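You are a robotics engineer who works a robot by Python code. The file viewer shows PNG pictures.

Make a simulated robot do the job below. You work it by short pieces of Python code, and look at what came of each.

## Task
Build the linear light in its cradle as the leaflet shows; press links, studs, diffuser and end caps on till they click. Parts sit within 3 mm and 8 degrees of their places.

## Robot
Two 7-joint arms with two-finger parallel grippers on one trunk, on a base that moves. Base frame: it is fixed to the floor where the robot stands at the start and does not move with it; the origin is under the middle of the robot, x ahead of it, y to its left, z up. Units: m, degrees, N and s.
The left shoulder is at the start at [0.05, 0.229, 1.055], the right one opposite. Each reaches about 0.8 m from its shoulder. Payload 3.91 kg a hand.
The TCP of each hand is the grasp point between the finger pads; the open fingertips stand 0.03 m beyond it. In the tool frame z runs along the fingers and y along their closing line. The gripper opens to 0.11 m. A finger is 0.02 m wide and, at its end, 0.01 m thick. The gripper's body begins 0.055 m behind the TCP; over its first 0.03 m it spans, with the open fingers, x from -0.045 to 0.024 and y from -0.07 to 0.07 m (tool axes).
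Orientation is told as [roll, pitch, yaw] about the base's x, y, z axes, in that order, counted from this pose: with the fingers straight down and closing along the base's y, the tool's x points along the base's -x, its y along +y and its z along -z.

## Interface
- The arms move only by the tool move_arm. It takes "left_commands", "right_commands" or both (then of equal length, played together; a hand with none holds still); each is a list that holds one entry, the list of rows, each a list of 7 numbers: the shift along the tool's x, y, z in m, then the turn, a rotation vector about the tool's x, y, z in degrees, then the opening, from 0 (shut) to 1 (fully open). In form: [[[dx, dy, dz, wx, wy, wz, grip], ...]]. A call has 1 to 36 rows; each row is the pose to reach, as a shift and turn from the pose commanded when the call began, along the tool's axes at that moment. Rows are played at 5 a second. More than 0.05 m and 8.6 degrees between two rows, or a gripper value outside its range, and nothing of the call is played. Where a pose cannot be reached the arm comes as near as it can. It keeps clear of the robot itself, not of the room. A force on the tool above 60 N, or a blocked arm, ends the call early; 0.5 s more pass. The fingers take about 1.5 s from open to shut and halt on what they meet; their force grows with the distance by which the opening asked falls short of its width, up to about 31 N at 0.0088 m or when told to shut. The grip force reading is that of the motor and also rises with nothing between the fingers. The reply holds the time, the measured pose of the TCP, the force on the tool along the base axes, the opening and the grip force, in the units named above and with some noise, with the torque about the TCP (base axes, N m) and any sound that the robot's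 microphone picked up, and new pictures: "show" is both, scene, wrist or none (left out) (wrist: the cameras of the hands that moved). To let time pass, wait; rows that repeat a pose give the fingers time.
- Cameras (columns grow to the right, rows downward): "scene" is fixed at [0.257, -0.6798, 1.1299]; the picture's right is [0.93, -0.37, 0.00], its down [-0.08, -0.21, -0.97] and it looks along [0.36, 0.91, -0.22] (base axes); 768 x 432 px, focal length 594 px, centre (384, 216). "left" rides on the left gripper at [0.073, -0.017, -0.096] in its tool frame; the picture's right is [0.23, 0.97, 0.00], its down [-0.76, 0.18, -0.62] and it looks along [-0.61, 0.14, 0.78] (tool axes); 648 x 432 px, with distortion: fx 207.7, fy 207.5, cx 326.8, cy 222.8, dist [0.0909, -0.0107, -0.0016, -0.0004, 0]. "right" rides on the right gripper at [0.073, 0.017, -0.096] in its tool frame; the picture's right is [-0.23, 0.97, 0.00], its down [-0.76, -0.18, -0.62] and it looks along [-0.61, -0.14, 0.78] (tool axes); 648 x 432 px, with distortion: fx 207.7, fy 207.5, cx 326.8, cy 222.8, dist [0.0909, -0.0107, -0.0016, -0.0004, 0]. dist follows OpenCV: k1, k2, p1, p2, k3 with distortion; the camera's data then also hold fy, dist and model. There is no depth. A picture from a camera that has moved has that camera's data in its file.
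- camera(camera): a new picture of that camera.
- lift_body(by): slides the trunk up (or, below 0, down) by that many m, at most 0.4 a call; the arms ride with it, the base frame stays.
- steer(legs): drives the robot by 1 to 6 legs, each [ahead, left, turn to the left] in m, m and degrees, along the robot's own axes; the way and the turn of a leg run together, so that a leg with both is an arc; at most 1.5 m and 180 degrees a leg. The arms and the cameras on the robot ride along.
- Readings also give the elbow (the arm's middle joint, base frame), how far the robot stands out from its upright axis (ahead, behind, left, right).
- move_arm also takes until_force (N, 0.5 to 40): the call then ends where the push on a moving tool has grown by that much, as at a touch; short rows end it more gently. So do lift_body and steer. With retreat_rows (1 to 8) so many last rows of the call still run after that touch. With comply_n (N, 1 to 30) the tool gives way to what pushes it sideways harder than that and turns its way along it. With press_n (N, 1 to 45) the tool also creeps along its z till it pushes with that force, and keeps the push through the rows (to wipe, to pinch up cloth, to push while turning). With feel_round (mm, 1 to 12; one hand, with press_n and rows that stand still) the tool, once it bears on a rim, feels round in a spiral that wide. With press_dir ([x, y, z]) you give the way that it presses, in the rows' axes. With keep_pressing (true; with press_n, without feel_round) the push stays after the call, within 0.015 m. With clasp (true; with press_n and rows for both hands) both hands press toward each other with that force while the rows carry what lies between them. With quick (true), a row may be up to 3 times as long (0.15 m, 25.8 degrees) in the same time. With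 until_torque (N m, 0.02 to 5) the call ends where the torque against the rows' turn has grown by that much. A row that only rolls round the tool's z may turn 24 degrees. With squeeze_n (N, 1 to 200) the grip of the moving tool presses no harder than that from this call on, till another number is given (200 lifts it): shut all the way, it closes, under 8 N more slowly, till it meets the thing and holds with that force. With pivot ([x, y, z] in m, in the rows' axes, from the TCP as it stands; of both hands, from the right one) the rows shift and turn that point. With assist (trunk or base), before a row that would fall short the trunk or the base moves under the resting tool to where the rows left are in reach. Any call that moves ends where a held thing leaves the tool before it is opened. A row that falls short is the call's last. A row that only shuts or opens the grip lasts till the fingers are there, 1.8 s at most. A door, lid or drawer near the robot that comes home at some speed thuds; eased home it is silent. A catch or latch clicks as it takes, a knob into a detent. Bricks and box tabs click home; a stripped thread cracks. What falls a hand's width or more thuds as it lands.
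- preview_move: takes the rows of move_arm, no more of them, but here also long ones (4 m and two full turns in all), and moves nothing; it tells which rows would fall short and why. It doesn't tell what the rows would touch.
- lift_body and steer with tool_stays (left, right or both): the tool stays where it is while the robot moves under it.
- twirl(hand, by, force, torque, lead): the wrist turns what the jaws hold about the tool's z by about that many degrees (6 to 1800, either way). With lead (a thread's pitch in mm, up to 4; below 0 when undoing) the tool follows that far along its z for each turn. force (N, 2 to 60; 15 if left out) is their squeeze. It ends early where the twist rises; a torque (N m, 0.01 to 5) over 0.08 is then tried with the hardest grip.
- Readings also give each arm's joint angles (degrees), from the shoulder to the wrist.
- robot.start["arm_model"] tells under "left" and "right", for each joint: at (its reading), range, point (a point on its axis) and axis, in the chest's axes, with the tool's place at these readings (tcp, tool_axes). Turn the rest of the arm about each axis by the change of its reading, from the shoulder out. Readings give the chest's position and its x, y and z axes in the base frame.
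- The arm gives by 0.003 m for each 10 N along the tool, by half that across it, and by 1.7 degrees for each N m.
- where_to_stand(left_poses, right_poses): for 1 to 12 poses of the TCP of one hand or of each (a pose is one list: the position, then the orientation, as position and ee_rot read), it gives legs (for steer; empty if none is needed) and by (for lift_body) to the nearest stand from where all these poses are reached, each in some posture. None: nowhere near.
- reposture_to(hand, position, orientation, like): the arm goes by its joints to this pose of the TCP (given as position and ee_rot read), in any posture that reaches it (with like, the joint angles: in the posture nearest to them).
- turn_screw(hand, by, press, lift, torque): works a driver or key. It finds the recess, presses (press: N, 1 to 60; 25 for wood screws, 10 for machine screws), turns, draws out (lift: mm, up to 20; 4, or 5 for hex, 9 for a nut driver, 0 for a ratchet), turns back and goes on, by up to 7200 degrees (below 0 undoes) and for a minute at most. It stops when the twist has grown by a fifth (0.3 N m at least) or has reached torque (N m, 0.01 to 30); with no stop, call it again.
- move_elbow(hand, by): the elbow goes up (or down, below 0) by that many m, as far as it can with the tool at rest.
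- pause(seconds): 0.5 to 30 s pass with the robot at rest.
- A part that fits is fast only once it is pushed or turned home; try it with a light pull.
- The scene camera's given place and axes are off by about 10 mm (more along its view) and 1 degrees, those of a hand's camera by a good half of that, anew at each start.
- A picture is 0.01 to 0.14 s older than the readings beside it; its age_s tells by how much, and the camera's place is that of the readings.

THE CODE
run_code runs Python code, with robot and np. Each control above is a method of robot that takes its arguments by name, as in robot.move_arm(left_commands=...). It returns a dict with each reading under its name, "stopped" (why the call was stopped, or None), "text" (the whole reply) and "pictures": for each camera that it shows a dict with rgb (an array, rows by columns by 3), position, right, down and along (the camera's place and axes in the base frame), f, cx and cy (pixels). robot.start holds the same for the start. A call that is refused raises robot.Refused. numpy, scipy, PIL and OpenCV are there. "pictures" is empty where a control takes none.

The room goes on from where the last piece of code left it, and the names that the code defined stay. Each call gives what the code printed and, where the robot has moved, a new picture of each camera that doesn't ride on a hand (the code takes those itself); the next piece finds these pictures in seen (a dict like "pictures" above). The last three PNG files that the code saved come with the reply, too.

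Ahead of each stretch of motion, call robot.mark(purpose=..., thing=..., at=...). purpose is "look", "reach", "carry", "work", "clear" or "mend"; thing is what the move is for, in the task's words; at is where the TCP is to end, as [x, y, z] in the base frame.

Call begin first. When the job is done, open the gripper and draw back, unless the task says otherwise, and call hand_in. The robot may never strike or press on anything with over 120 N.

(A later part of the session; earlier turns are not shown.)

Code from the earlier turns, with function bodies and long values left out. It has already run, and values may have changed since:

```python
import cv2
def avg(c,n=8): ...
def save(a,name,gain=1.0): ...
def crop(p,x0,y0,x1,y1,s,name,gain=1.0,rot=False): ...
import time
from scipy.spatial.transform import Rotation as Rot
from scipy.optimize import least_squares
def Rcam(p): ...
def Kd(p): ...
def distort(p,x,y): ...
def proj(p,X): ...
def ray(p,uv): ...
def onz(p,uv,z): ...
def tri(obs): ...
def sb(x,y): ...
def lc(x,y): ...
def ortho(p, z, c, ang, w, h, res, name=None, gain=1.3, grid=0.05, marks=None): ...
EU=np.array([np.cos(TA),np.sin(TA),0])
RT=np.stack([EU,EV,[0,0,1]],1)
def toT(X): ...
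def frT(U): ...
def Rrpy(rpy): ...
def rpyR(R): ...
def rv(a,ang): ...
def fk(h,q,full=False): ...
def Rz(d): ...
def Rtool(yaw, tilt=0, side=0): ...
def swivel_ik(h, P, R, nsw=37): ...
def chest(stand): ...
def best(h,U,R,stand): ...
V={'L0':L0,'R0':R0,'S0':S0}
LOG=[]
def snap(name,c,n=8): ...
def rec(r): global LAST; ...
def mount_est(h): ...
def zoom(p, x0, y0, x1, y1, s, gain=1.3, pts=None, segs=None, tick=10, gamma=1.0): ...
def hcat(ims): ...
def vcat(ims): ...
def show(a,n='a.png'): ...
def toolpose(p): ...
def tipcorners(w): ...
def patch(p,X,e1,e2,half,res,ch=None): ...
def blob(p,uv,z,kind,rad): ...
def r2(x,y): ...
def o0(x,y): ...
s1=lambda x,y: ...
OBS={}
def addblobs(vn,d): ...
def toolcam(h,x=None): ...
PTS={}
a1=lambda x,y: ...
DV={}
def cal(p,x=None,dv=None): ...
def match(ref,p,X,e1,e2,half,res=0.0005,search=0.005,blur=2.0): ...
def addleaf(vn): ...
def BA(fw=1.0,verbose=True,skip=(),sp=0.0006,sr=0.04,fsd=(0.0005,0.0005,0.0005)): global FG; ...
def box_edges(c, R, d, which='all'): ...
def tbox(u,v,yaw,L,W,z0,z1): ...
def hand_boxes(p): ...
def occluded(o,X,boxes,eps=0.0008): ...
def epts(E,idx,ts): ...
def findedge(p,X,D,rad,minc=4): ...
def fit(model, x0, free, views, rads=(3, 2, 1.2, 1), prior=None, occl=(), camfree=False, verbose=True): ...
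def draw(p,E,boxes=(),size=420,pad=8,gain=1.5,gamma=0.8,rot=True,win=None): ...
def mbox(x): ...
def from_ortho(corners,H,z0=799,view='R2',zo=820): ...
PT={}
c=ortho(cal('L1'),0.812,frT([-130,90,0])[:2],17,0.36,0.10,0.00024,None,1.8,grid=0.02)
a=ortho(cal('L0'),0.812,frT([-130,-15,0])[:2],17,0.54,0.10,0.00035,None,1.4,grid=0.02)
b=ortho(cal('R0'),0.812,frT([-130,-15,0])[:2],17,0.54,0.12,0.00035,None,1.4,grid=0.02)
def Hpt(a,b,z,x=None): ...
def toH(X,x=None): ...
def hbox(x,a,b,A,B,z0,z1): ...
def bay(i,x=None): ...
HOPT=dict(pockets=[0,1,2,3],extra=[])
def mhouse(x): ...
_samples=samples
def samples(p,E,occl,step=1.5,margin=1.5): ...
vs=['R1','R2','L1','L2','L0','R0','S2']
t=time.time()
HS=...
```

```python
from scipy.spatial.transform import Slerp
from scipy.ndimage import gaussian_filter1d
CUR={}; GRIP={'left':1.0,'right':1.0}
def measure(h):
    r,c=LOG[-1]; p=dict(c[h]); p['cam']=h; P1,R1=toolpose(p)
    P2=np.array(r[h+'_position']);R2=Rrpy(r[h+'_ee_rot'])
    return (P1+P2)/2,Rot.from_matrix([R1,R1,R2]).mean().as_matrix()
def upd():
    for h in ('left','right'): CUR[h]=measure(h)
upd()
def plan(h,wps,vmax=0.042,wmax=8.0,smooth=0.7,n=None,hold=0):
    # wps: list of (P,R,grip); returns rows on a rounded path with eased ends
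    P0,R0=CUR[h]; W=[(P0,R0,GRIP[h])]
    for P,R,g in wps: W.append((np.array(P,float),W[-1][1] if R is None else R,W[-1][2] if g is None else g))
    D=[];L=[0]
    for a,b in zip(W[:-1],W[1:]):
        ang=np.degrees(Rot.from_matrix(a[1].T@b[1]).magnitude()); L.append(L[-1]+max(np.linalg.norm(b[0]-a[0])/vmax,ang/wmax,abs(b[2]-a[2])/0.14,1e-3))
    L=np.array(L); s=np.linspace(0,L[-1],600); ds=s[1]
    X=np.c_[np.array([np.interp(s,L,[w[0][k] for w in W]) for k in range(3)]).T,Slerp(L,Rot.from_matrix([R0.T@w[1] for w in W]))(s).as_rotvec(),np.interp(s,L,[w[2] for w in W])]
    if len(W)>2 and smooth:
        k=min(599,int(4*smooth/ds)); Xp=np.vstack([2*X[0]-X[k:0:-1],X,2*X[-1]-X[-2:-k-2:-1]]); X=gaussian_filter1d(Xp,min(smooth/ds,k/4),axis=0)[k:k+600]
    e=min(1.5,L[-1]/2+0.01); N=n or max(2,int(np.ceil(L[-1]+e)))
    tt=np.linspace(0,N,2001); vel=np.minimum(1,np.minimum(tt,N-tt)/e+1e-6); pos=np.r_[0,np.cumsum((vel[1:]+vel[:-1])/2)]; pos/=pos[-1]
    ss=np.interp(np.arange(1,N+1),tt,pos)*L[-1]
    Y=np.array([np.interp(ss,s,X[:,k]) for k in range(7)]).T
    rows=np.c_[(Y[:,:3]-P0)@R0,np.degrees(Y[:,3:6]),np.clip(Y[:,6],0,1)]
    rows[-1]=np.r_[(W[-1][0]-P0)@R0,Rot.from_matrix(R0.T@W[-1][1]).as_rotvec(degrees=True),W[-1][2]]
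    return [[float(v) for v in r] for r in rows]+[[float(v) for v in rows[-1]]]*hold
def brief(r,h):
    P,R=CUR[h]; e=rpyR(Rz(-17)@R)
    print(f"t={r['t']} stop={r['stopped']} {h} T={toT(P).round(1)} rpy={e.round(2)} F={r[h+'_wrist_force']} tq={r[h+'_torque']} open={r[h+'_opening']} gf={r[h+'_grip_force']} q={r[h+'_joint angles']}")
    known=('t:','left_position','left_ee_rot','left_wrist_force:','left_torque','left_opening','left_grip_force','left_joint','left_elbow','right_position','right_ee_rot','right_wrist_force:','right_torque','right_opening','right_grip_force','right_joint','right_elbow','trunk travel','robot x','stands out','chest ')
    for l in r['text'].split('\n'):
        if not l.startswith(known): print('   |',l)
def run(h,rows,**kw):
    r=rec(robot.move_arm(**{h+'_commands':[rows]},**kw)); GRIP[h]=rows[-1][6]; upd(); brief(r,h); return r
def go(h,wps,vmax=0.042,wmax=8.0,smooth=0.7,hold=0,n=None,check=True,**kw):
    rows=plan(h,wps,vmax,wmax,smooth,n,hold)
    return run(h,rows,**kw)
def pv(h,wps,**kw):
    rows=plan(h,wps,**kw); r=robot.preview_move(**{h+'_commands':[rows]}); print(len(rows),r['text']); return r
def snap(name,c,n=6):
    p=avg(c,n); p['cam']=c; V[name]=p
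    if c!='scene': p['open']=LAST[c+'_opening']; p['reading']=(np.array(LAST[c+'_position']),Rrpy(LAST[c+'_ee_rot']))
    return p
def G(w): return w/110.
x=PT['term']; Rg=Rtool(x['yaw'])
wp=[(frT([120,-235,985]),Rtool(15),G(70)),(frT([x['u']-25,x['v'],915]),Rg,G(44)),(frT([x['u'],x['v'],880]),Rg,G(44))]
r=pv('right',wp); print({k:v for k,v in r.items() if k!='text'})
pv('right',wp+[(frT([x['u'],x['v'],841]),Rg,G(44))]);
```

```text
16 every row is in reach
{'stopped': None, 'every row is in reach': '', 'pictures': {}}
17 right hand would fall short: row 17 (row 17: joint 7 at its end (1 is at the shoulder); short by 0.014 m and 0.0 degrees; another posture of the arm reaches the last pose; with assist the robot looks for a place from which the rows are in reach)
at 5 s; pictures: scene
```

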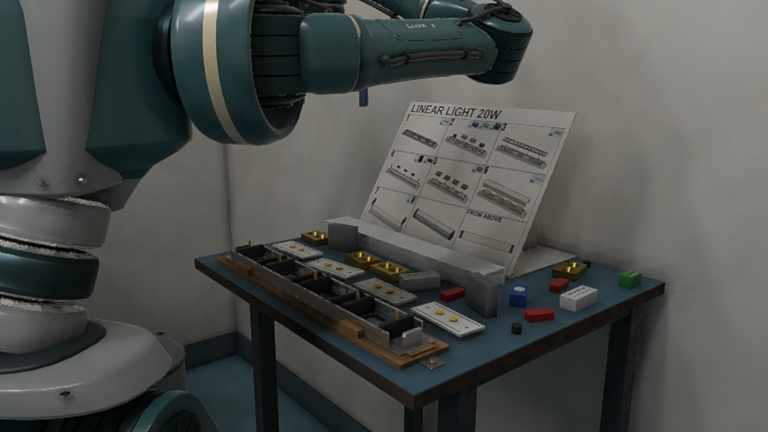

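```python
def tcp_for(U,R,d=0.03): return frT(U)-R[:,2]*d   # TCP for fingertip centre at U
for tl in (6,10,15):
    Rg=Rtool(x['yaw'],tl); Pg=tcp_for([x['u'],x['v'],811],Rg)
    wp=[(frT([120,-235,985]),Rtool(10,tl/2),G(70)),(Pg+frT([-25,0,75])-frT([0,0,0]),Rg,G(44)),(Pg+[0,0,.038],Rg,G(44))]
    pv('right',wp+[(Pg,Rg,G(44))]); pv('right',wp+[(Pg+EU*.01,Rtool(x['yaw']+4,tl),G(44))])
    r=LAST; st=(*toT([r['chest position'][0],r['chest position'][1],0])[:2],40.9,1.15)
    print(best('right',toT(Pg),Rg,st), best('right',toT(Hpt(0,157.5,850)),Rtool(-90,tl),st))
```

```text
17 every row is in reach
17 right hand would fall short: row 17 (row 17: joint 7 at its end (1 is at the shoulder); short by 0.008 m and 1.0 degrees; another posture of the arm reaches the last pose; with assist the robot looks for a place from which the rows are in reach)
(4, array([  59.,   73.,  -70.,   48.,  -91.,   71., -168.]), array([ -10., -334., 1099.])) (35, array([  89.,   26., -110.,  109.,  -94.,   76.,   35.]), array([  20.,  -78., 1139.]))
17 every row is in reach
17 every row is in reach
(8, array([  56.,   76.,  -70.,   55.,  -92.,   65., -164.]), array([ -20., -351., 1105.])) (36, array([  89.,   23., -110.,  106.,  -91.,   79.,   34.]), array([  16.,  -67., 1138.]))
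17 every row is in reach
17 every row is in reach
(13, array([  61.,   81.,  -80.,   62.,  -91.,   57., -159.]), array([ -29., -366., 1119.])) (32, array([  89.,   21., -110.,  102.,  -87.,   83.,   32.]), array([  10.,  -53., 1136.]))
at 5 s; pictures: scene
```

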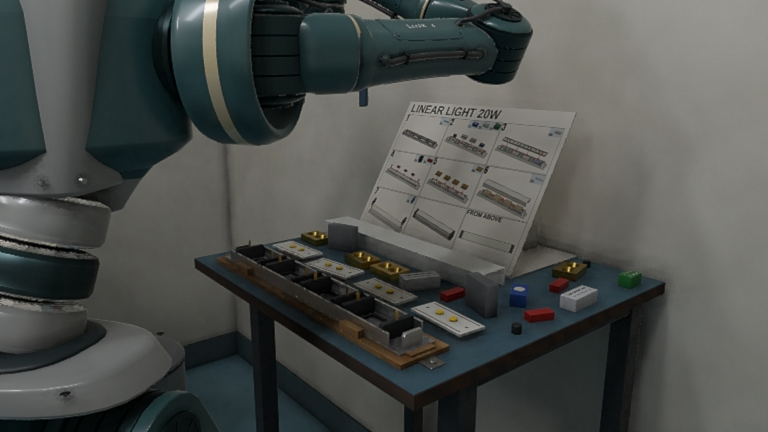

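```python
Rg=Rtool(x['yaw'],12); Pg=tcp_for([x['u'],x['v'],812],Rg)
robot.mark(purpose='reach',thing='terminal block',at=list(Pg))
wp=[(frT([120,-240,985]),Rtool(10,6),G(70)),(Pg-EU*.02+[0,0,.07],Rg,G(44)),(Pg-Rg[:,2]*.034,Rg,G(44))]
go('right',wp); print('aim',toT(wp[-1][0]))
snap('R3','right'); snap('S3','scene')
crop(V['R3'],0,0,648,432,2,'a.png',1.3,rot=True)
show(draw('R3',*mbox(PT['term']),size=700,pad=45),'b.png')
```

```text
t=8.8 stop=None right T=[ 290.2 -281.2  875.5] rpy=[ -0.26 -12.2    2.36] F=[-1.1, 0.3, -0.4] tq=[-0.01, 0.0, 0.02] open=0.0442 gf=0.1 q=[73.0, 81.6, -88.1, 62.4, -89.8, 64.2, -159.7]
   | right joints allow a turn about the tool's z of: [330.0, -10.0]
aim [ 287.467  -280.8462  874.6014]
at 9 s; pictures: scene, a.png, b.png
```

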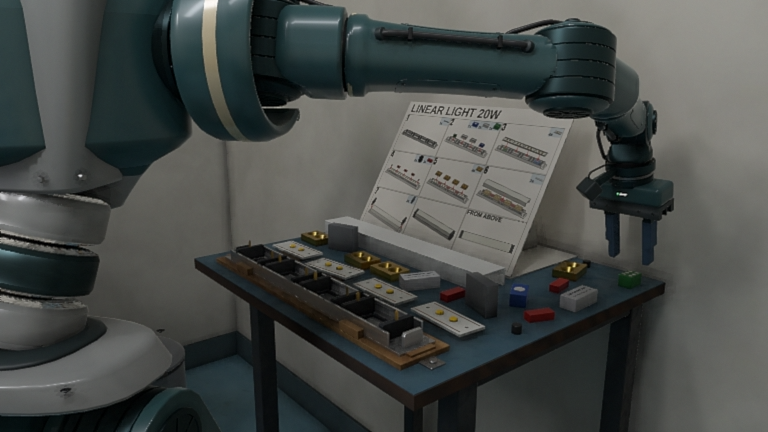

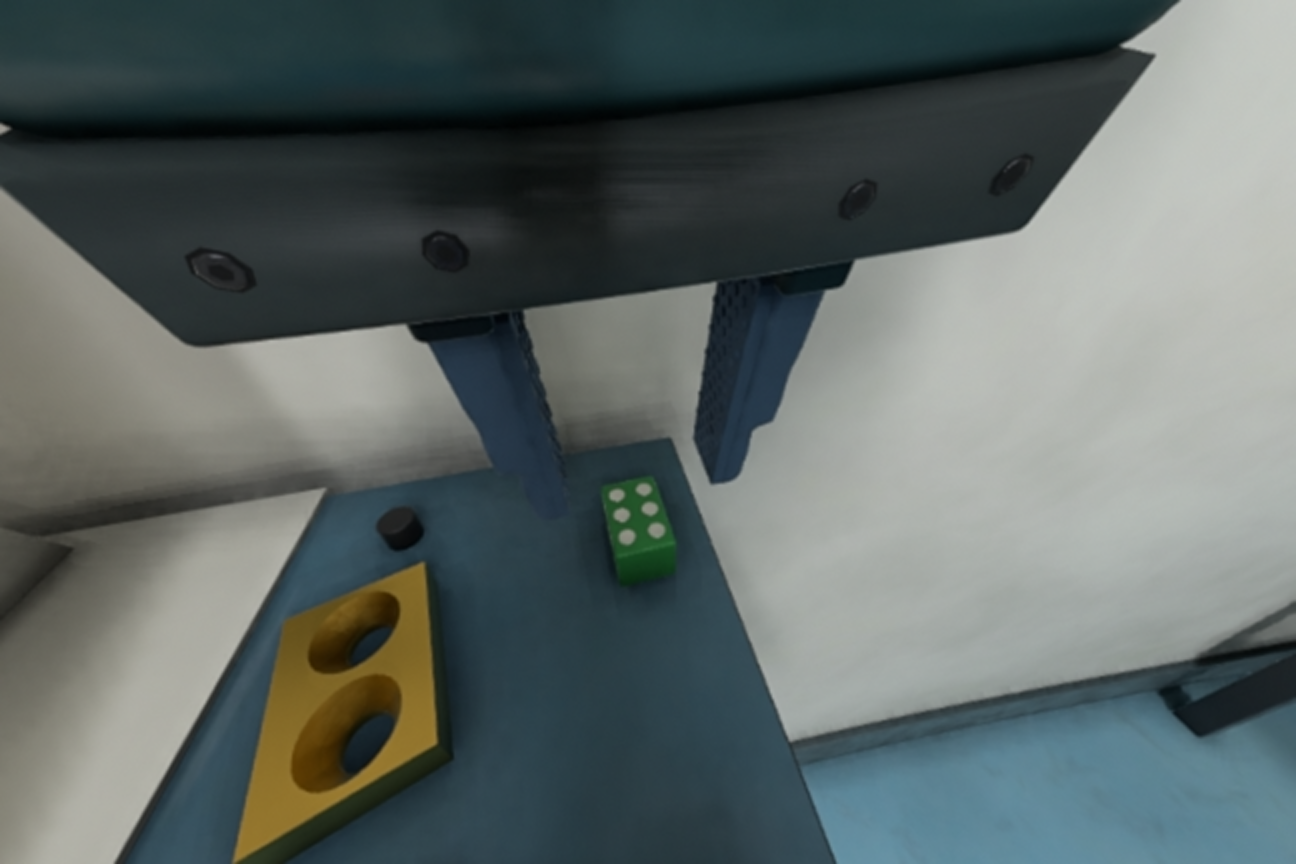

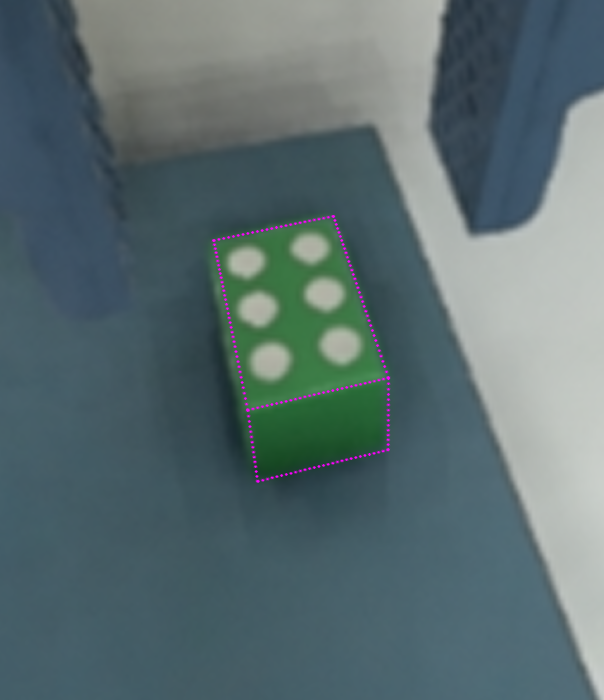

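```python
PT['term'].update(L=34,W=22,H=19,z0=802)
x=fit(mbox,PT['term'],['u','v','yaw','L','W'],['R3'],rads=(2,1.2,1)); 
x=fit(mbox,PT['term'],['u','v','yaw'],['R3'],rads=(2,1.2,1)); 
def vispose(vn):
    p=cal(vn); tc=toolcam(p['cam']); Rt=Rcam(p)@Rcam(tc).T; return p['position']-Rt@tc['position'],Rt
CUR['right']=vispose('R3'); print(toT(CUR['right'][0]))
Rg=Rtool(x['yaw'],12); Pg=tcp_for([x['u'],x['v'],812],Rg)
robot.mark(purpose='reach',thing='terminal block',at=list(Pg))
go('right',[(Pg,Rg,G(36))],vmax=0.015); print('aim',toT(Pg))
def grip(h,w,n=1,**kw): return run(h,[[0,0,0,0,0,0,G(w)]]*n,**kw)
grip('right',0,squeeze_n=20)
snap('R4','right')
show(zoom(V['R4'],250,120,420,300,5,1.5)[::-1,::-1])
```

```text
{'u': '300.96~0.08', 'v': '-279.61~0.05', 'yaw': '2.60~0.27', 'L': '33.59~0.15', 'W': '22.37~0.09'} n 124 rms 0.12
{'u': '301.07~0.07', 'v': '-279.56~0.06', 'yaw': '2.65~0.30'} n 121 rms 0.16
[ 290.3773 -280.7502  875.769 ]
t=10.3 stop=None right T=[ 291.6 -280.   841.3] rpy=[  0.02 -11.73   2.78] F=[0.0, 0.5, 0.1] tq=[0.05, -0.01, 0.0] open=0.0357 gf=0.2 q=[68.7, 78.8, -89.2, 58.4, -86.6, 59.5, -161.9]
   | right joints allow a turn about the tool's z of: [330.0, -10.0]
aim [ 294.8436 -279.8492  841.3444]
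t=11.4 stop=None right T=[ 291.6 -280.   841.3] rpy=[  0.02 -11.75   2.78] F=[0.1, 0.7, 0.3] tq=[-0.01, -0.01, 0.03] open=0.0209 gf=18.5 q=[68.7, 78.8, -89.2, 58.4, -86.6, 59.5, -161.9]
   | left_mean force: [-0.32, -0.05, -0.15]
   | right_mean force: [0.06, -0.05, 0.07]
   | right joints allow a turn about the tool's z of: [330.0, -10.0]
at 11 s; pictures: scene, a.png
```

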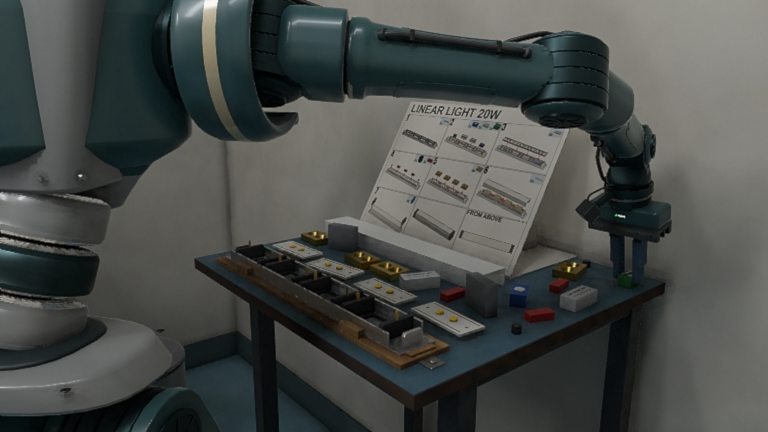

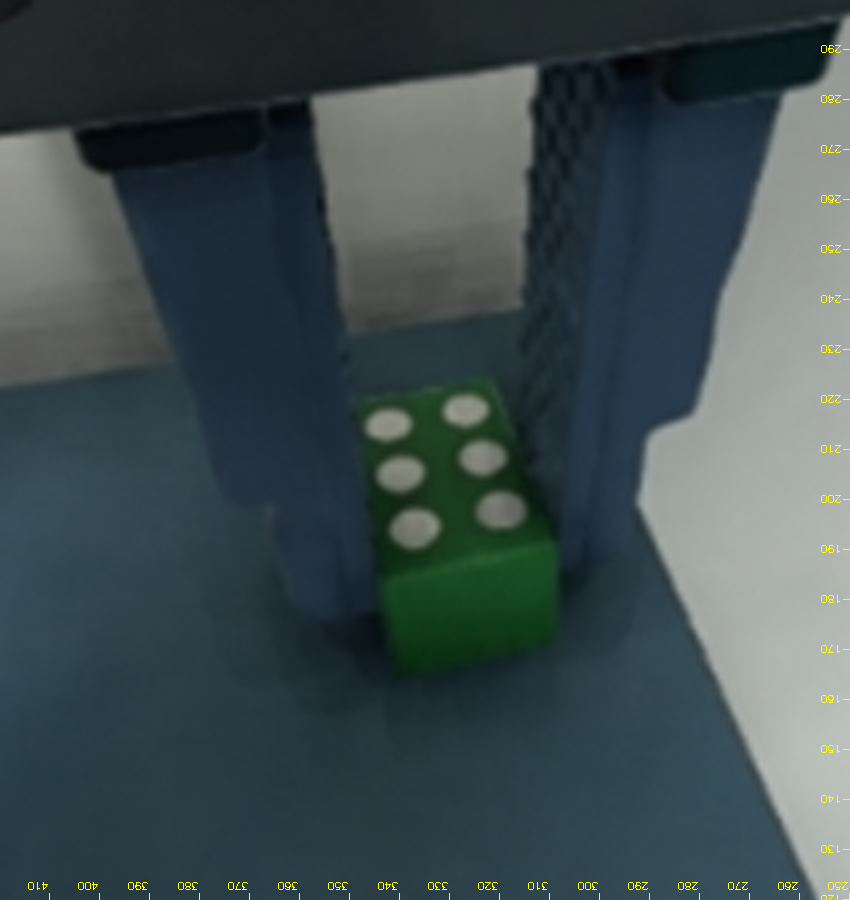

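```python
CMD={'left':CUR['left']}
P3,R3_=vispose('R3'); Pa,Ra=wp[-1][0],wp[-1][1]
CMD['right']=(Pa+Ra@(R3_.T@(Pg-P3)),Ra@R3_.T@Rg); print(toT(CMD['right'][0]),rpyR(Rz(-17)@CMD['right'][1]))
_plan=plan
def plan(h,wps,*a,**k):
    keep=CUR[h]; CUR[h]=CMD[h]
    try: return _plan(h,wps,*a,**k)
    finally: CUR[h]=keep
def run(h,rows,**kw):
    r=rec(robot.move_arm(**{h+'_commands':[rows]},**kw)); GRIP[h]=rows[-1][6]; upd()
    P,R=CMD[h]; CMD[h]=(P+R@rows[-1][:3],R@Rot.from_rotvec(rows[-1][3:6],degrees=True).as_matrix())
    brief(r,h); print('   err vs cmd mm',((CUR[h][0]-CMD[h][0])@RT*1e3).round(1),'deg',(Rot.from_matrix(CUR[h][1]@CMD[h][1].T).as_rotvec(degrees=True)@RT).round(2))
    if r['stopped'] or 'press_n' in kw or 'comply_n' in kw: CMD[h]=CUR[h]
    return r
x=fit(mbox,dict(PT['term'],u=301,v=-279.8,yaw=2.7),['u','v','yaw'],['R4'],rads=(2,1.2,1))
def inhand(vn,c,R):
    P,Rt=vispose(vn); return Rt.T@(c-P),Rt.T@R
HELD=inhand('R4',frT([x['u'],x['v'],802]),Rz(17+x['yaw'])); print(HELD[0]*1e3,HELD[1])
show(draw('R4',*mbox(x),size=600,pad=25))
def r2p(vn,x_,y_,z): return toT(onz(cal(vn),r2(x_,y_),z/1000))
print('stud top',r2p('R3',398,521,814),'leaflet base corner',r2p('R3',326,489,804),r2p('R3',118,860,802),'table corner',r2p('R3',671,438,802),'wall',r2p('R3',1000,697,0), r2p('R3',1000,715,0),'strut',r2p('R3',73,547,804))
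PT['reflD']=dict(u=268,v=-186,yaw=16,L=60,W=42,z0=802,H=12)
PT['reflD']=fit(mbox,PT['reflD'],['u','v','yaw','L','W','H'],['R3','R2','S3'],rads=(5,3,2,1.2,1))
show(hcat([draw(v,*mbox(PT['reflD'])) for v in ['R3','R2','S3']]),'b.png')
crop(V['S3'],540,110,700,300,6,'c.png',2)
```

```text
[ 291.8065 -279.8088  840.1645] [  0.2424 -11.7995   2.5997]
{'u': '300.78~0.11', 'v': '-278.50~0.11', 'yaw': '3.15~0.42'} n 95 rms 0.12
[-1.0676  0.6048 40.1774] [[-0.9791  0.0058 -0.2031]
 [ 0.0058  1.      0.0004]
 [ 0.2031 -0.0007 -0.9792]]
stud top [ 324.1718 -187.8463  814.    ] leaflet base corner [ 360.7797 -144.8459  804.    ] [ 246.0699 -144.642   802.    ] table corner [ 359.2251 -307.8236  802.    ] wall [ 403.4815 -931.8808    0.    ] [ 380.0321 -908.9023    0.    ] strut [351.5651 -61.7994 804.    ]
{'u': '267.09~0.05', 'v': '-186.99~0.09', 'yaw': '16.02~0.07', 'L': '57.55~0.07', 'W': '42.08~0.19', 'H': '13.64~0.08'} n 518 rms 0.12
at 11 s; pictures: a.png, b.png, c.png
```

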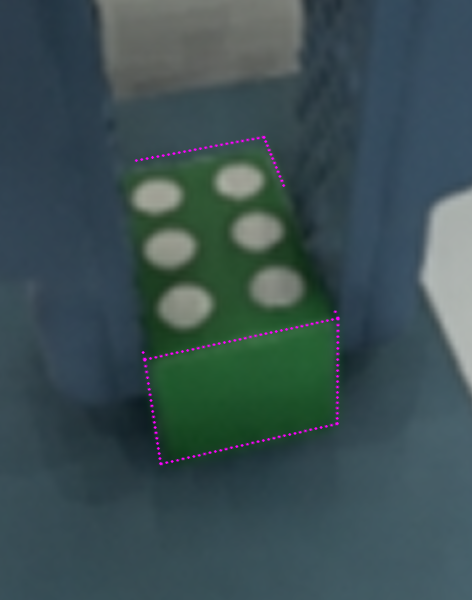

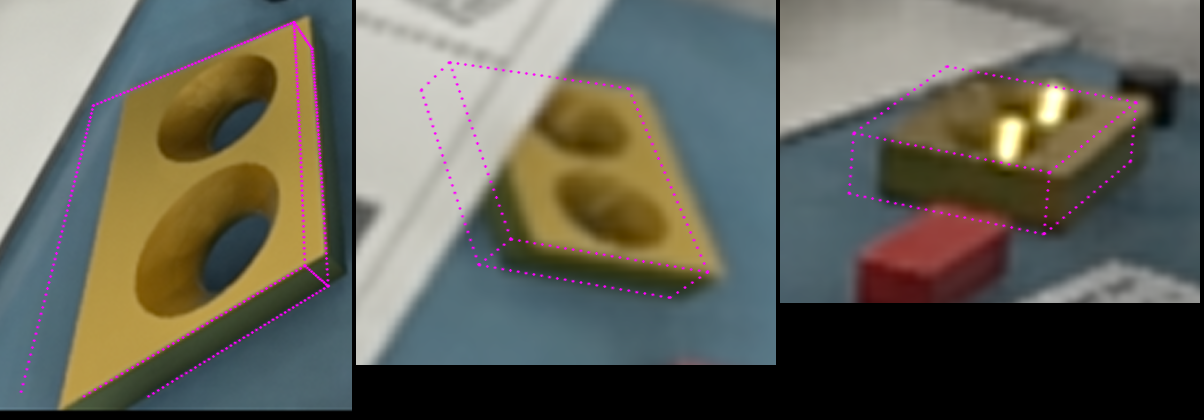

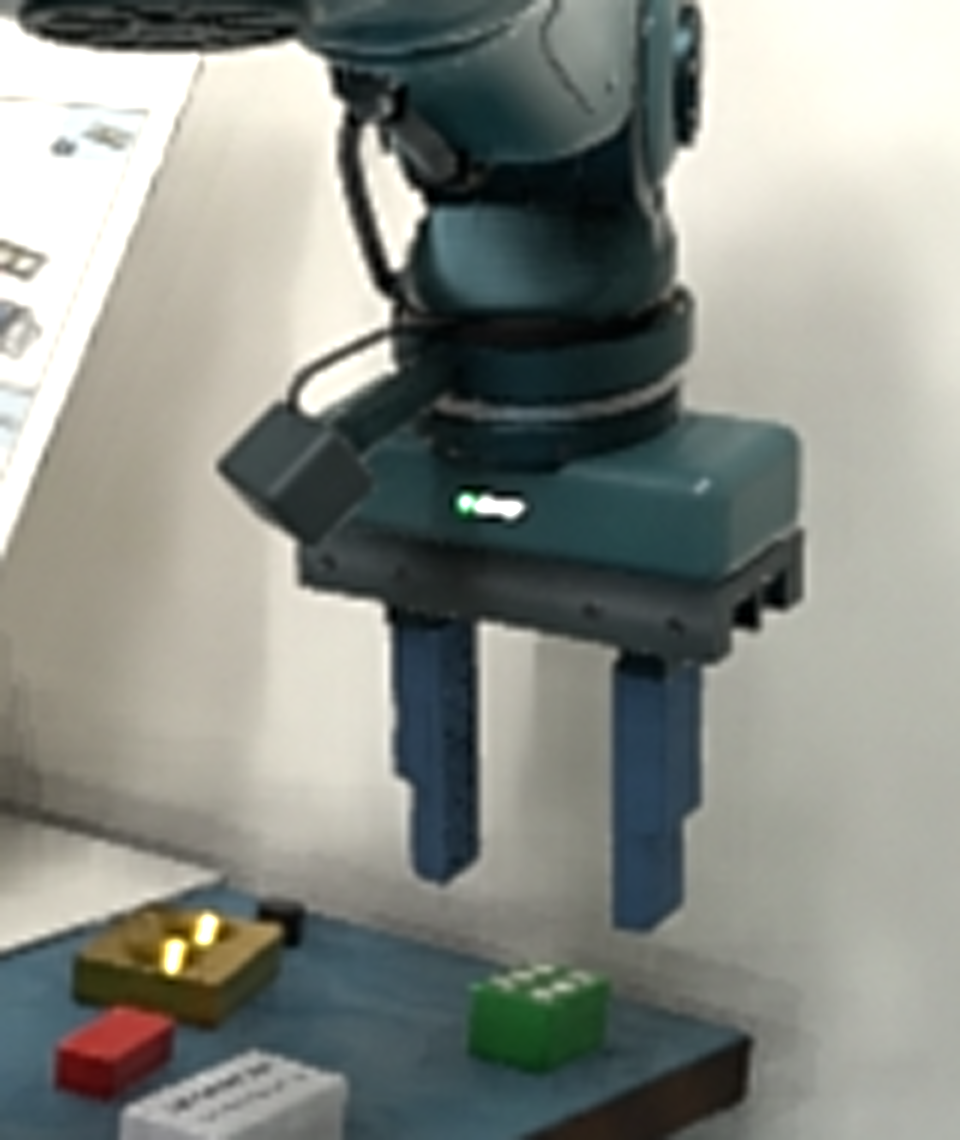

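```python
def pose_for(held,c,Rp):
    # hand pose that puts the held part frame at (c,Rp)
    Rt=Rp@held[1].T; return c-Rt@held[0],Rt
def RH(deg): return Rz(17+HS['yaw']+deg)
UP=np.array([0,0,1.])
Pp,Rp=pose_for(HELD,Hpt(0,bay(0),812),RH(-90))
P0,R0_=CMD['right']
wp=[(P0+UP*.055-EU*.015,None,None),(frT([130,-230,925]),Rtool(-30,12),None),(Pp+UP*.07,Rp,None),(Pp+UP*.016,Rp,None)]
r=pv('right',wp)
if 'every row' in r['text']:
    robot.mark(purpose='carry',thing='terminal block',at=list(Pp))
    go('right',wp,hold=1)
    snap('R5','right'); crop(V['R5'],0,0,648,432,2,'a.png',1.3,rot=True)
    show(draw('R5',*mhouse(HS),size=1200,win=(180,20,480,300)),'b.png')
```

```text
20 every row is in reach
t=15.9 stop=None right T=[-132.8  147.4  865.8] rpy=[ -0.08 -11.74 -89.24] F=[-0.1, -0.2, -0.4] tq=[0.01, 0.01, 0.0] open=0.0209 gf=18.2 q=[77.3, 24.3, -93.7, 105.0, -97.3, 94.4, 31.7]
   | right joints allow a turn about the tool's z of: [140.0, -200.0]
   err vs cmd mm [-1.1 -4.  -1.4] deg [-0.02  0.1   0.34]
at 16 s; pictures: scene, a.png, b.png
```

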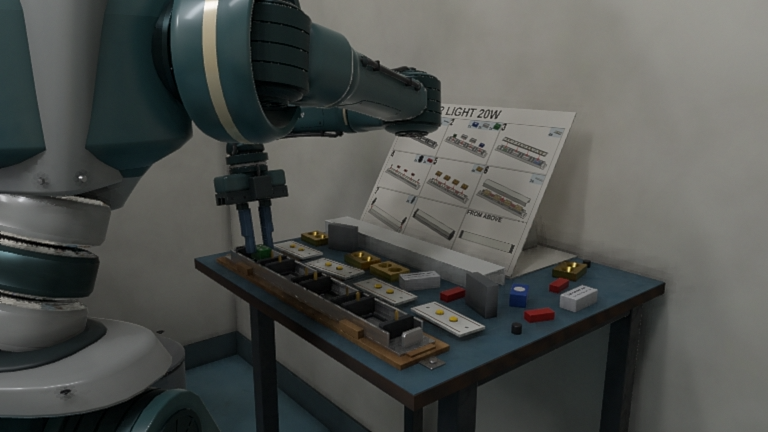

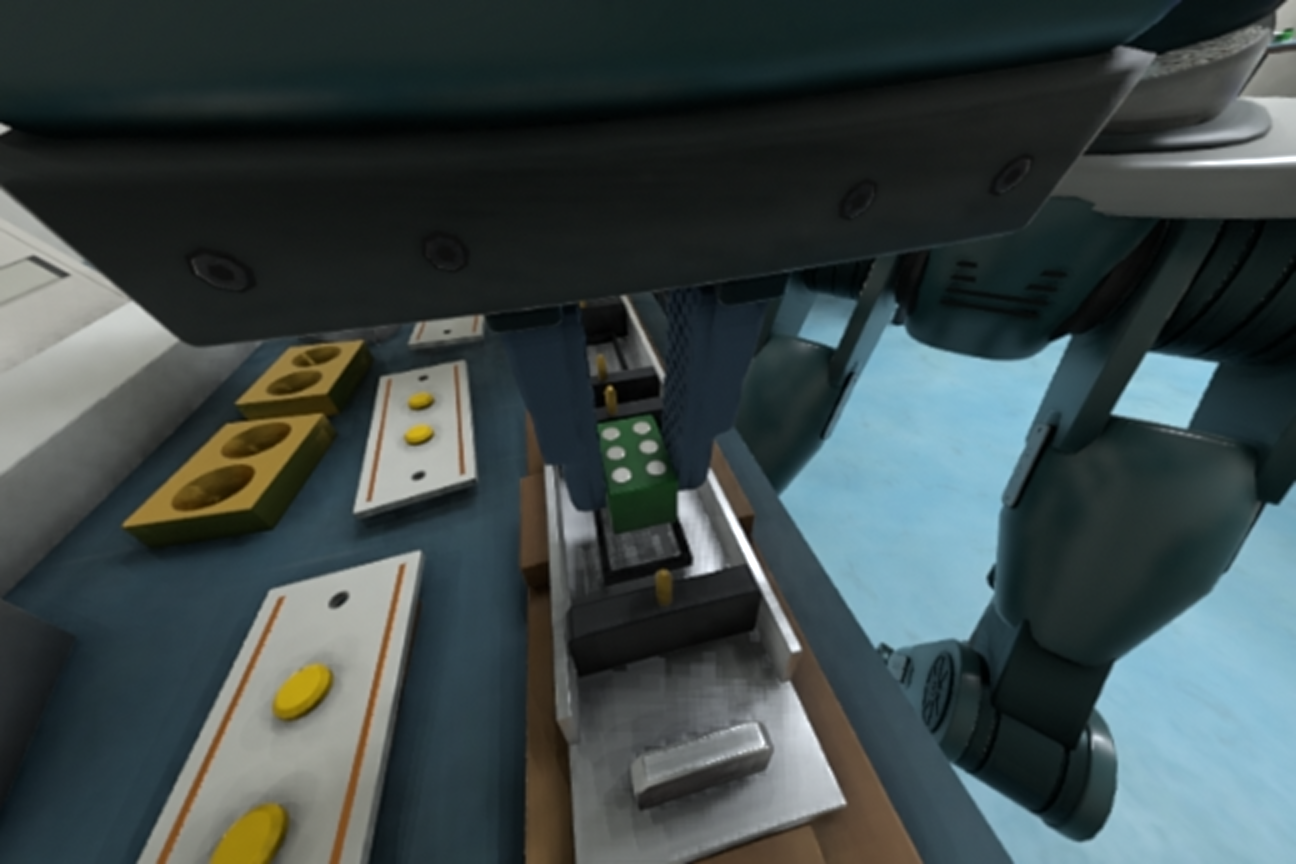

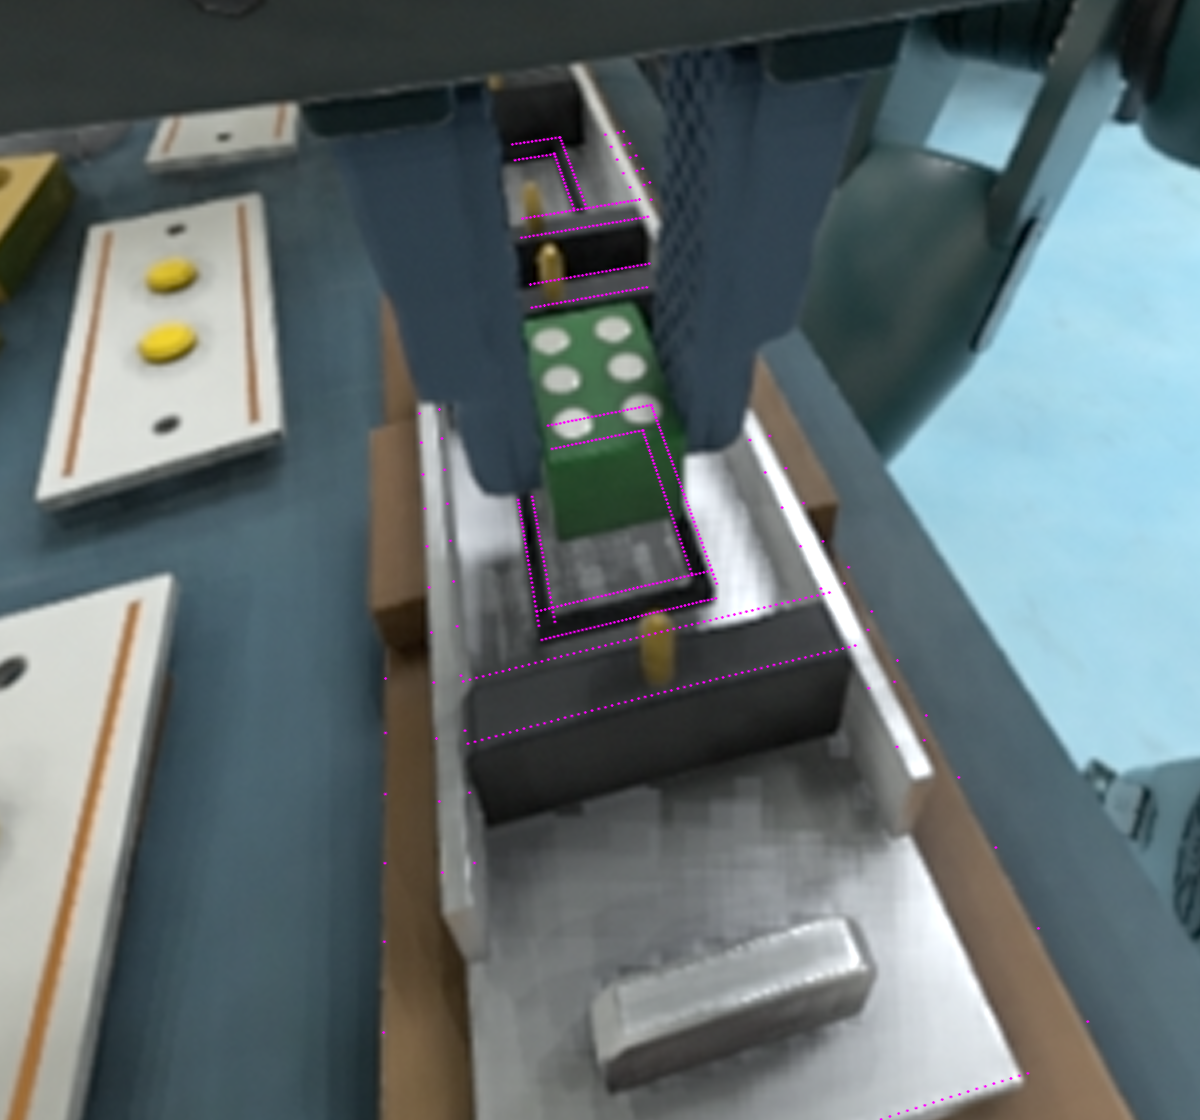

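```python
def autoblobs(vn,keys,boxes=()):
    p=cal(vn); d={}
    for k in keys:
        X=PTS[k]; dn=X-p['position']
        if dn@p['along']<0.5*np.linalg.norm(dn): continue
        ring=X+np.array([[0,0,0],[.009,0,0],[-.009,0,0],[0,.009,0],[0,-.009,0]]); q=proj(p,ring)
        if q.min()<3 or q[:,0].max()>644 or q[:,1].max()>428 or occluded(p['position'],ring,hand_boxes(p)+list(boxes)).any(): continue
        if -dn[2]/np.linalg.norm(dn)<0.35: continue
        kind,rad={'h':('dark',.0065),'l':('yellow',.011),'d':('white',.0105)}[k[0]]
        qq=blob(p,q[0],X[2],kind,rad); OBS[(vn,k)]=(qq,{'h':.15,'l':.5,'d':.25}[k[0]]); d[k]=(qq-q[0]).round(1).tolist()
    print(vn,d)
autoblobs('R5',['h1','h2','h3','h4','h5','l1','l2','l3','l4'])
print('leaf',addleaf('R5'))
# terminal screw heads tie R3 to R4 and the scene camera
BA(2.0,fsd=(.001,.001,.001));
HOPT['extra']=[(lambda P,R:(P+R@(HELD[0]+HELD[1][:,2]*.0095),R@HELD[1],np.array([.036,.024,.021])))(*vispose('R5'))]
_=fit(mhouse,HS,['u','v','yaw','rz','wz','cz','cw','ww','rt','wt','fz','fh','ft'],['R5'],rads=(3,2,1.2,1))
show(draw('R5',*mhouse(_),size=1200,win=(180,20,480,300)),'b.png')
```

```text
R5 {'h2': [0.7, -2.8], 'h3': [0.3, -1.5], 'h4': [0.2, -1.5], 'l2': [0.5, -3.4], 'l3': [0.2, -1.4], 'l4': [0.2, -1.1]}
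leaf 0
left mm [ 3.14 -4.05  4.29] deg [ 0.381  0.73  -0.429] sd [0.3  0.66 1.  ] [0.098 0.088 0.064]
right mm [-2.27 -2.26  7.25] deg [-0.404  0.274  0.086] sd [0.35 0.65 0.94] [0.092 0.11  0.065]
scene mm [  3.78   0.65 -10.9 ] deg [-0.93  -0.03  -0.424] sd [2.04 2.17 2.01] [0.112 0.126 0.128]
finger [ 9.5932 55.4398 29.6241]
{'L0': 0.06, 'L1': 0.04, 'L2': 0.06, 'R0': 0.08, 'R1': 0.06, 'R2': 0.05, 'R5': 0.08, 'S1': 0.11, 'S2': 0.04, 'Fleft': 0.31, 'Fright': 0.19}
dot [ 107.2 -216.2  820.1]; h1 [-38.5 224.8 811.2]; h2 [-34.2 145.3 811.2]; h3 [-47.  95. 811.]; h4 [-34.8  15.9 810.9]; h5 [-40.2 -39.1 810.9]; h6 [ -39.  -119.2  810.6]; h7 [ -33.2 -169.6  811. ]; h8 [ -38.1 -249.3  810.6]; l1 [-36.8 199.  812.7]; l2 [-35.4 171.1 812.8]; l3 [-43.   69.2 812.7]; l4 [-38.7  41.6 812.6]; l5 [-39.8 -65.2 812.6]; l6 [-39.4 -93.2 812.6]; l7 [ -34.7 -195.7  812.7]; l8 [ -36.4 -223.4  812.6]; 
fingers [[-0.5, 0.2], [0.5, 0.2], [-0.1, -0.3], [0.1, -0.3]] [[0.2, -0.1], [-0.3, 0.3], [0.1, -0.1], [-0.1, 0.1]]
{'L0': [0.2, 0.3, -0.1], 'L1': [0.2, 0.2, 0.2], 'L2': [-0.0, -0.0, 0.1], 'R0': [-0.3, -0.3, -0.2], 'R1': [-0.6, -0.7, 0.1], 'R2': [0.2, 0.6, -0.3], 'R5': [0.3, -0.1, 0.3]}
{'u': '-128.46~0.08', 'v': '-15.83~0.02', 'yaw': '0.77~0.03', 'rz': '833.01~0.05', 'wz': '828.07~0.40', 'cz': '805.15~0.73', 'cw': '81.03~0.47', 'ww': '58.53~0.23', 'rt': '7.43~0.05', 'wt': '2.90~0.08', 'fz': '810.94~0.11', 'fh': '3.39~0.12', 'ft': '2.70~0.04'} n 466 rms 0.15
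at 16 s; pictures: b.png
```

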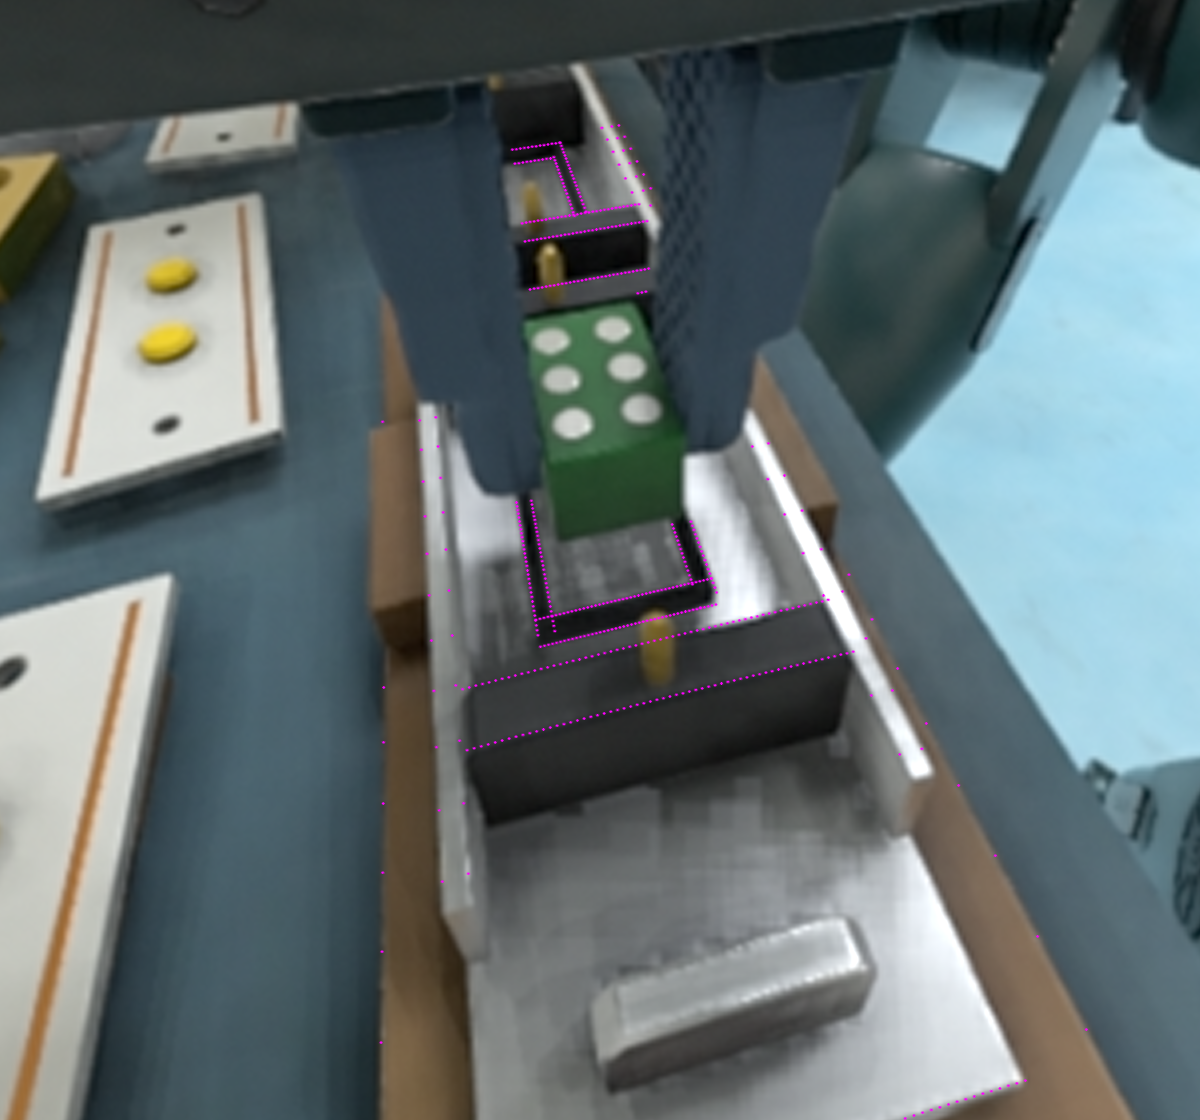

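```python
HOPT['extra']=[]
for k in ('rz','wz','cz','fz'): HS[k]-=1.4
def handbox(vn,held,dims,grow=0.002):
    P,R=vispose(vn); return (P+R@(held[0]+held[1][:,2]*dims[2]/2000),R@held[1],np.array(dims)/1000+grow)
V['R5']['occl']=[handbox('R5',HELD,(34,22,19))]
_hb=hand_boxes
def hand_boxes(p): return _hb(p)+p.get('occl',[])
vs=['R1','R2','L1','L2','L0','R0','S2','R5']
HS=fit(mhouse,HS,['u','v','yaw','rz','wz','cz','cl','cw','ww','pitch','hs','rt','fz','wt','fl','ft','fh','p0L','p0W','p1L','p1W','p3L','p3W'],vs,rads=(1.5,1,.8),prior=dict(fh=1,ft=1,wt=1,fz=1))
def refine_view(vn,model=None,x=None,rads=(3,2,1.2,1),sp=0.0007,sr=0.05,verbose=True):
    model=model or mhouse; E,B=model(x or HS); dv=DV.get(vn,np.zeros(6)).copy()
    for rad in rads:
        p=cal(vn,dv=dv); idx,ts=samples(p,E,B); X,D=epts(E,idx,ts); q,n,w=findedge(p,X,D,rad)
        cnt=np.bincount(idx)[idx]; w=w*np.sqrt(np.minimum(1,8/cnt))
        def res(y):
            e=w*((proj(cal(vn,dv=y*1e-3),X)-q)*n).sum(1); c=0.3*rad
            return np.r_[np.sign(e)*c*np.sqrt(np.log1p((e/c)**2))/0.25,y*1e-3/np.r_[[sp]*3,[np.radians(sr)]*3]]
        s=least_squares(res,dv*1e3); dv=s.x*1e-3
    DV[vn]=dv; sd=np.sqrt(np.diag(np.linalg.inv(s.jac.T@s.jac)))
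    if verbose: print(vn,'dv mm',(dv[:3]@RT*1e3).round(2),'deg',np.degrees(dv[3:]@RT).round(3),'sd',sd[:3].round(2),'n',len(idx))
refine_view('R5')
def heldR(x): return rv([0,0,1],np.radians(x['rz']))@rv([0,1,0],np.radians(x['ry']))@rv([1,0,0],np.radians(x['rx']))@np.diag([-1.,1,-1])
def held_of(x): return np.array([x['x'],x['y'],x['z']])/1000,heldR(x)
def held_par(held,**k):
    e=Rot.from_matrix(held[1]@np.diag([-1.,1,-1])).as_euler('xyz',degrees=True); return dict(x=held[0][0]*1e3,y=held[0][1]*1e3,z=held[0][2]*1e3,rx=e[0],ry=e[1],rz=e[2],**k)
def mheld(x):
    c,R=held_of(x); b=(c+R[:,2]*x['H']/2000,R,np.array([x['L'],x['W'],x['H']])/1000); return box_edges(*b),[b]
def tview(vn):
    p=toolcam(V[vn]['cam']); p['rgb']=V[vn]['rgb']; p['open']=V[vn]['open']; p.pop('occl',None); p['tool']=True; return p
def _hb2(p):
    if not p.get('tool'): return _hb(p)+p.get('occl',[])
    w=p['open']/2; I=np.eye(3); B=[(np.array([-.01,0,-.075]),I,np.array([.072,.16,.046]))]
    for s in (-1,1): B.append((np.array([0,s*(w+.0065),-.012]),I,np.array([.0205,.0115,.0845])))
    return B
hand_boxes=_hb2
hx=held_par(HELD,L=34,W=22,H=19)
hx=fit(mheld,hx,['x','y','z','rz','H','W'],[tview('R5'),tview('R4')],rads=(2.5,1.5,1),prior=dict(z=1,H=1,W=.5))
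show(hcat([draw(tview(v),*mheld(hx),size=600,pad=15,gain=2) for v in ('R4','R5')]))
def partpose(vn,held):
    P,R=vispose(vn); c=P+R@held[0]; Rp=R@held[1]; return toH(c),Rot.from_matrix(RH(0).T@Rp).as_euler('xyz',degrees=True)
print(partpose('R5',held_of(hx)))
```

```text
{'u': '-128.52~0.02', 'v': '-15.12~0.02', 'yaw': '0.75~0.01', 'rz': '833.16~0.03', 'wz': '828.59~0.05', 'cz': '806.09~0.06', 'cl': '504.82~0.10', 'cw': '80.35~0.07', 'ww': '58.54~0.05', 'pitch': '105.04~0.02', 'hs': '40.01~0.02', 'rt': '7.57~0.03', 'fz': '811.26~0.06', 'wt': '3.51~0.04', 'fl': '475.72~0.05', 'ft': '2.58~0.03', 'fh': '4.04~0.09', 'p0L': '36.05~0.07', 'p0W': '24.19~0.05', 'p1L': '62.20~0.08', 'p1W': '28.19~0.05', 'p3L': '48.61~0.27', 'p3W': '25.88~0.17'} n 5302 rms 0.16
R5 dv mm [ 0.14  0.21 -0.31] deg [-0.148  0.011  0.007] sd [0.11 0.07 0.1 ] n 450
{'x': '-0.78~0.23', 'y': '0.38~0.07', 'z': '40.54~0.53', 'rz': '-0.05~0.22', 'H': '19.52~0.19', 'W': '21.03~0.13'} n 230 rms 0.14
(array([ -1.2004, 153.394 , 825.9413]), array([ -0.0483,  -0.1402, -89.9261]))
at 16 s; pictures: a.png
```

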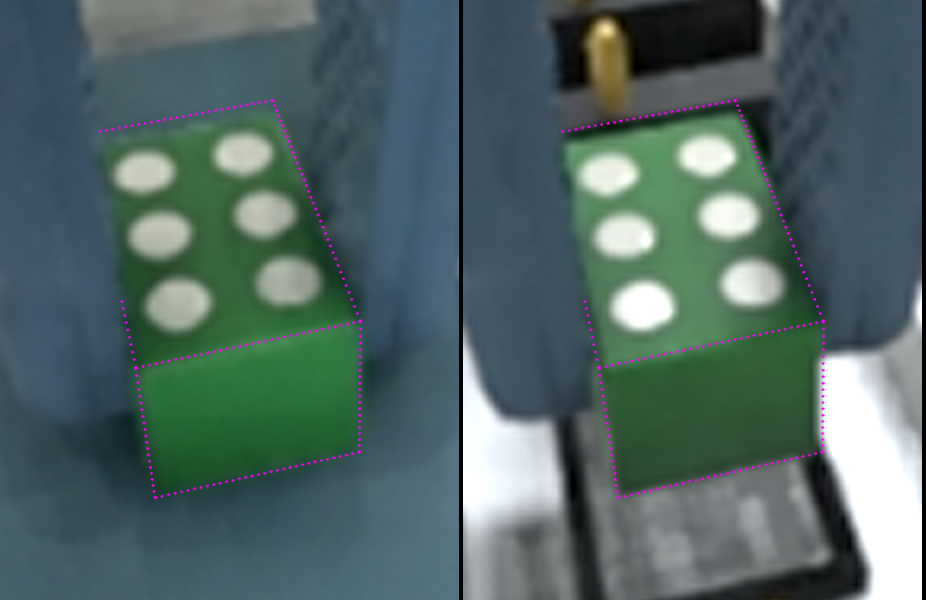

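```python
def dots(vn,ztop):
    out=[]; p=cal(vn); im=p['rgb']; m=((im[...,0]>im[...,1]*0.8)&(im[...,0]>im[...,2]*0.95)&(im[...,0]>55)).astype(np.uint8)
    c=proj(p,frT([301,-279.6,ztop])); n,lab,st,ce=cv2.connectedComponentsWithStats(m)
    for i in range(1,n):
        if 15<st[i,4]<120 and np.linalg.norm(ce[i]-c)<22: out.append(blob(p,ce[i],ztop/1000,'white',0.0045))
    T=toT(onz(p,np.array(out),ztop/1000)); o=np.lexsort((T[:,0],T[:,1]>T[:,1].mean())); return np.array(out)[o]
d3,d4=dots('R3',819),dots('R4',819); print(len(d3),len(d4))
for z in (818,819,820,821):
    A=toT(onz(cal('R3'),d3,z/1000));B=toT(onz(cal('R4'),d4,z/1000)); print(z,A.mean(0),B.mean(0),A[2]-A[0],B[2]-B[0],A[4]-A[1],B[4]-B[1])
x=fit(mbox,dict(PT['term'],u=301.5,v=-279.6,yaw=2.7,z0=800.5,H=18.5),['u','v','yaw','L','W','H','z0'],['R3','R2','R1','S2'],rads=(1.5,1.2,1))
x4=fit(mbox,x,['u','v','yaw'],['R4'],rads=(1.5,1))
print(inhand('R4',frT([x4['u'],x4['v'],x4['z0']]),Rz(17+x4['yaw']))[0]*1e3)
show(hcat([draw('R3',*mbox(x),size=600,pad=15,gain=2),draw('R4',*mbox(x4),size=600,pad=15,gain=2)]))
```

```text
6 6
818 [ 303.9667 -280.1648  818.    ] [ 303.1367 -279.0693  818.    ] [20.2293  0.9724  0.    ] [19.9568  0.943   0.    ] [-0.5742 11.1437  0.    ] [-0.5654 11.0182  0.    ]
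819 [ 303.1789 -280.0842  819.    ] [ 302.0977 -278.9703  819.    ] [20.0733  0.9649  0.    ] [19.7486  0.9331  0.    ] [-0.5698 11.0578  0.    ] [-0.5595 10.9032  0.    ]
820 [ 302.3911 -280.0036  820.    ] [ 301.0588 -278.8712  820.    ] [19.9173  0.9574  0.    ] [19.5403  0.9233  0.    ] [-0.5654 10.9718  0.    ] [-0.5536 10.7882  0.    ]
821 [ 301.6033 -279.9229  821.    ] [ 300.0199 -278.7721  821.    ] [19.7613  0.9499  0.    ] [19.332   0.9134  0.    ] [-0.561  10.8859  0.    ] [-0.5477 10.6732  0.    ]
{'u': '301.99~0.10', 'v': '-280.22~0.06', 'yaw': '2.22~0.24', 'L': '33.52~0.15', 'W': '21.33~0.10', 'H': '19.02~0.13', 'z0': '800.69~0.12'} n 335 rms 0.19
{'u': '301.62~0.12', 'v': '-279.01~0.10', 'yaw': '2.91~0.42'} n 93 rms 0.13
[-1.6037  0.0552 41.6236]
at 16 s; pictures: a.png
```

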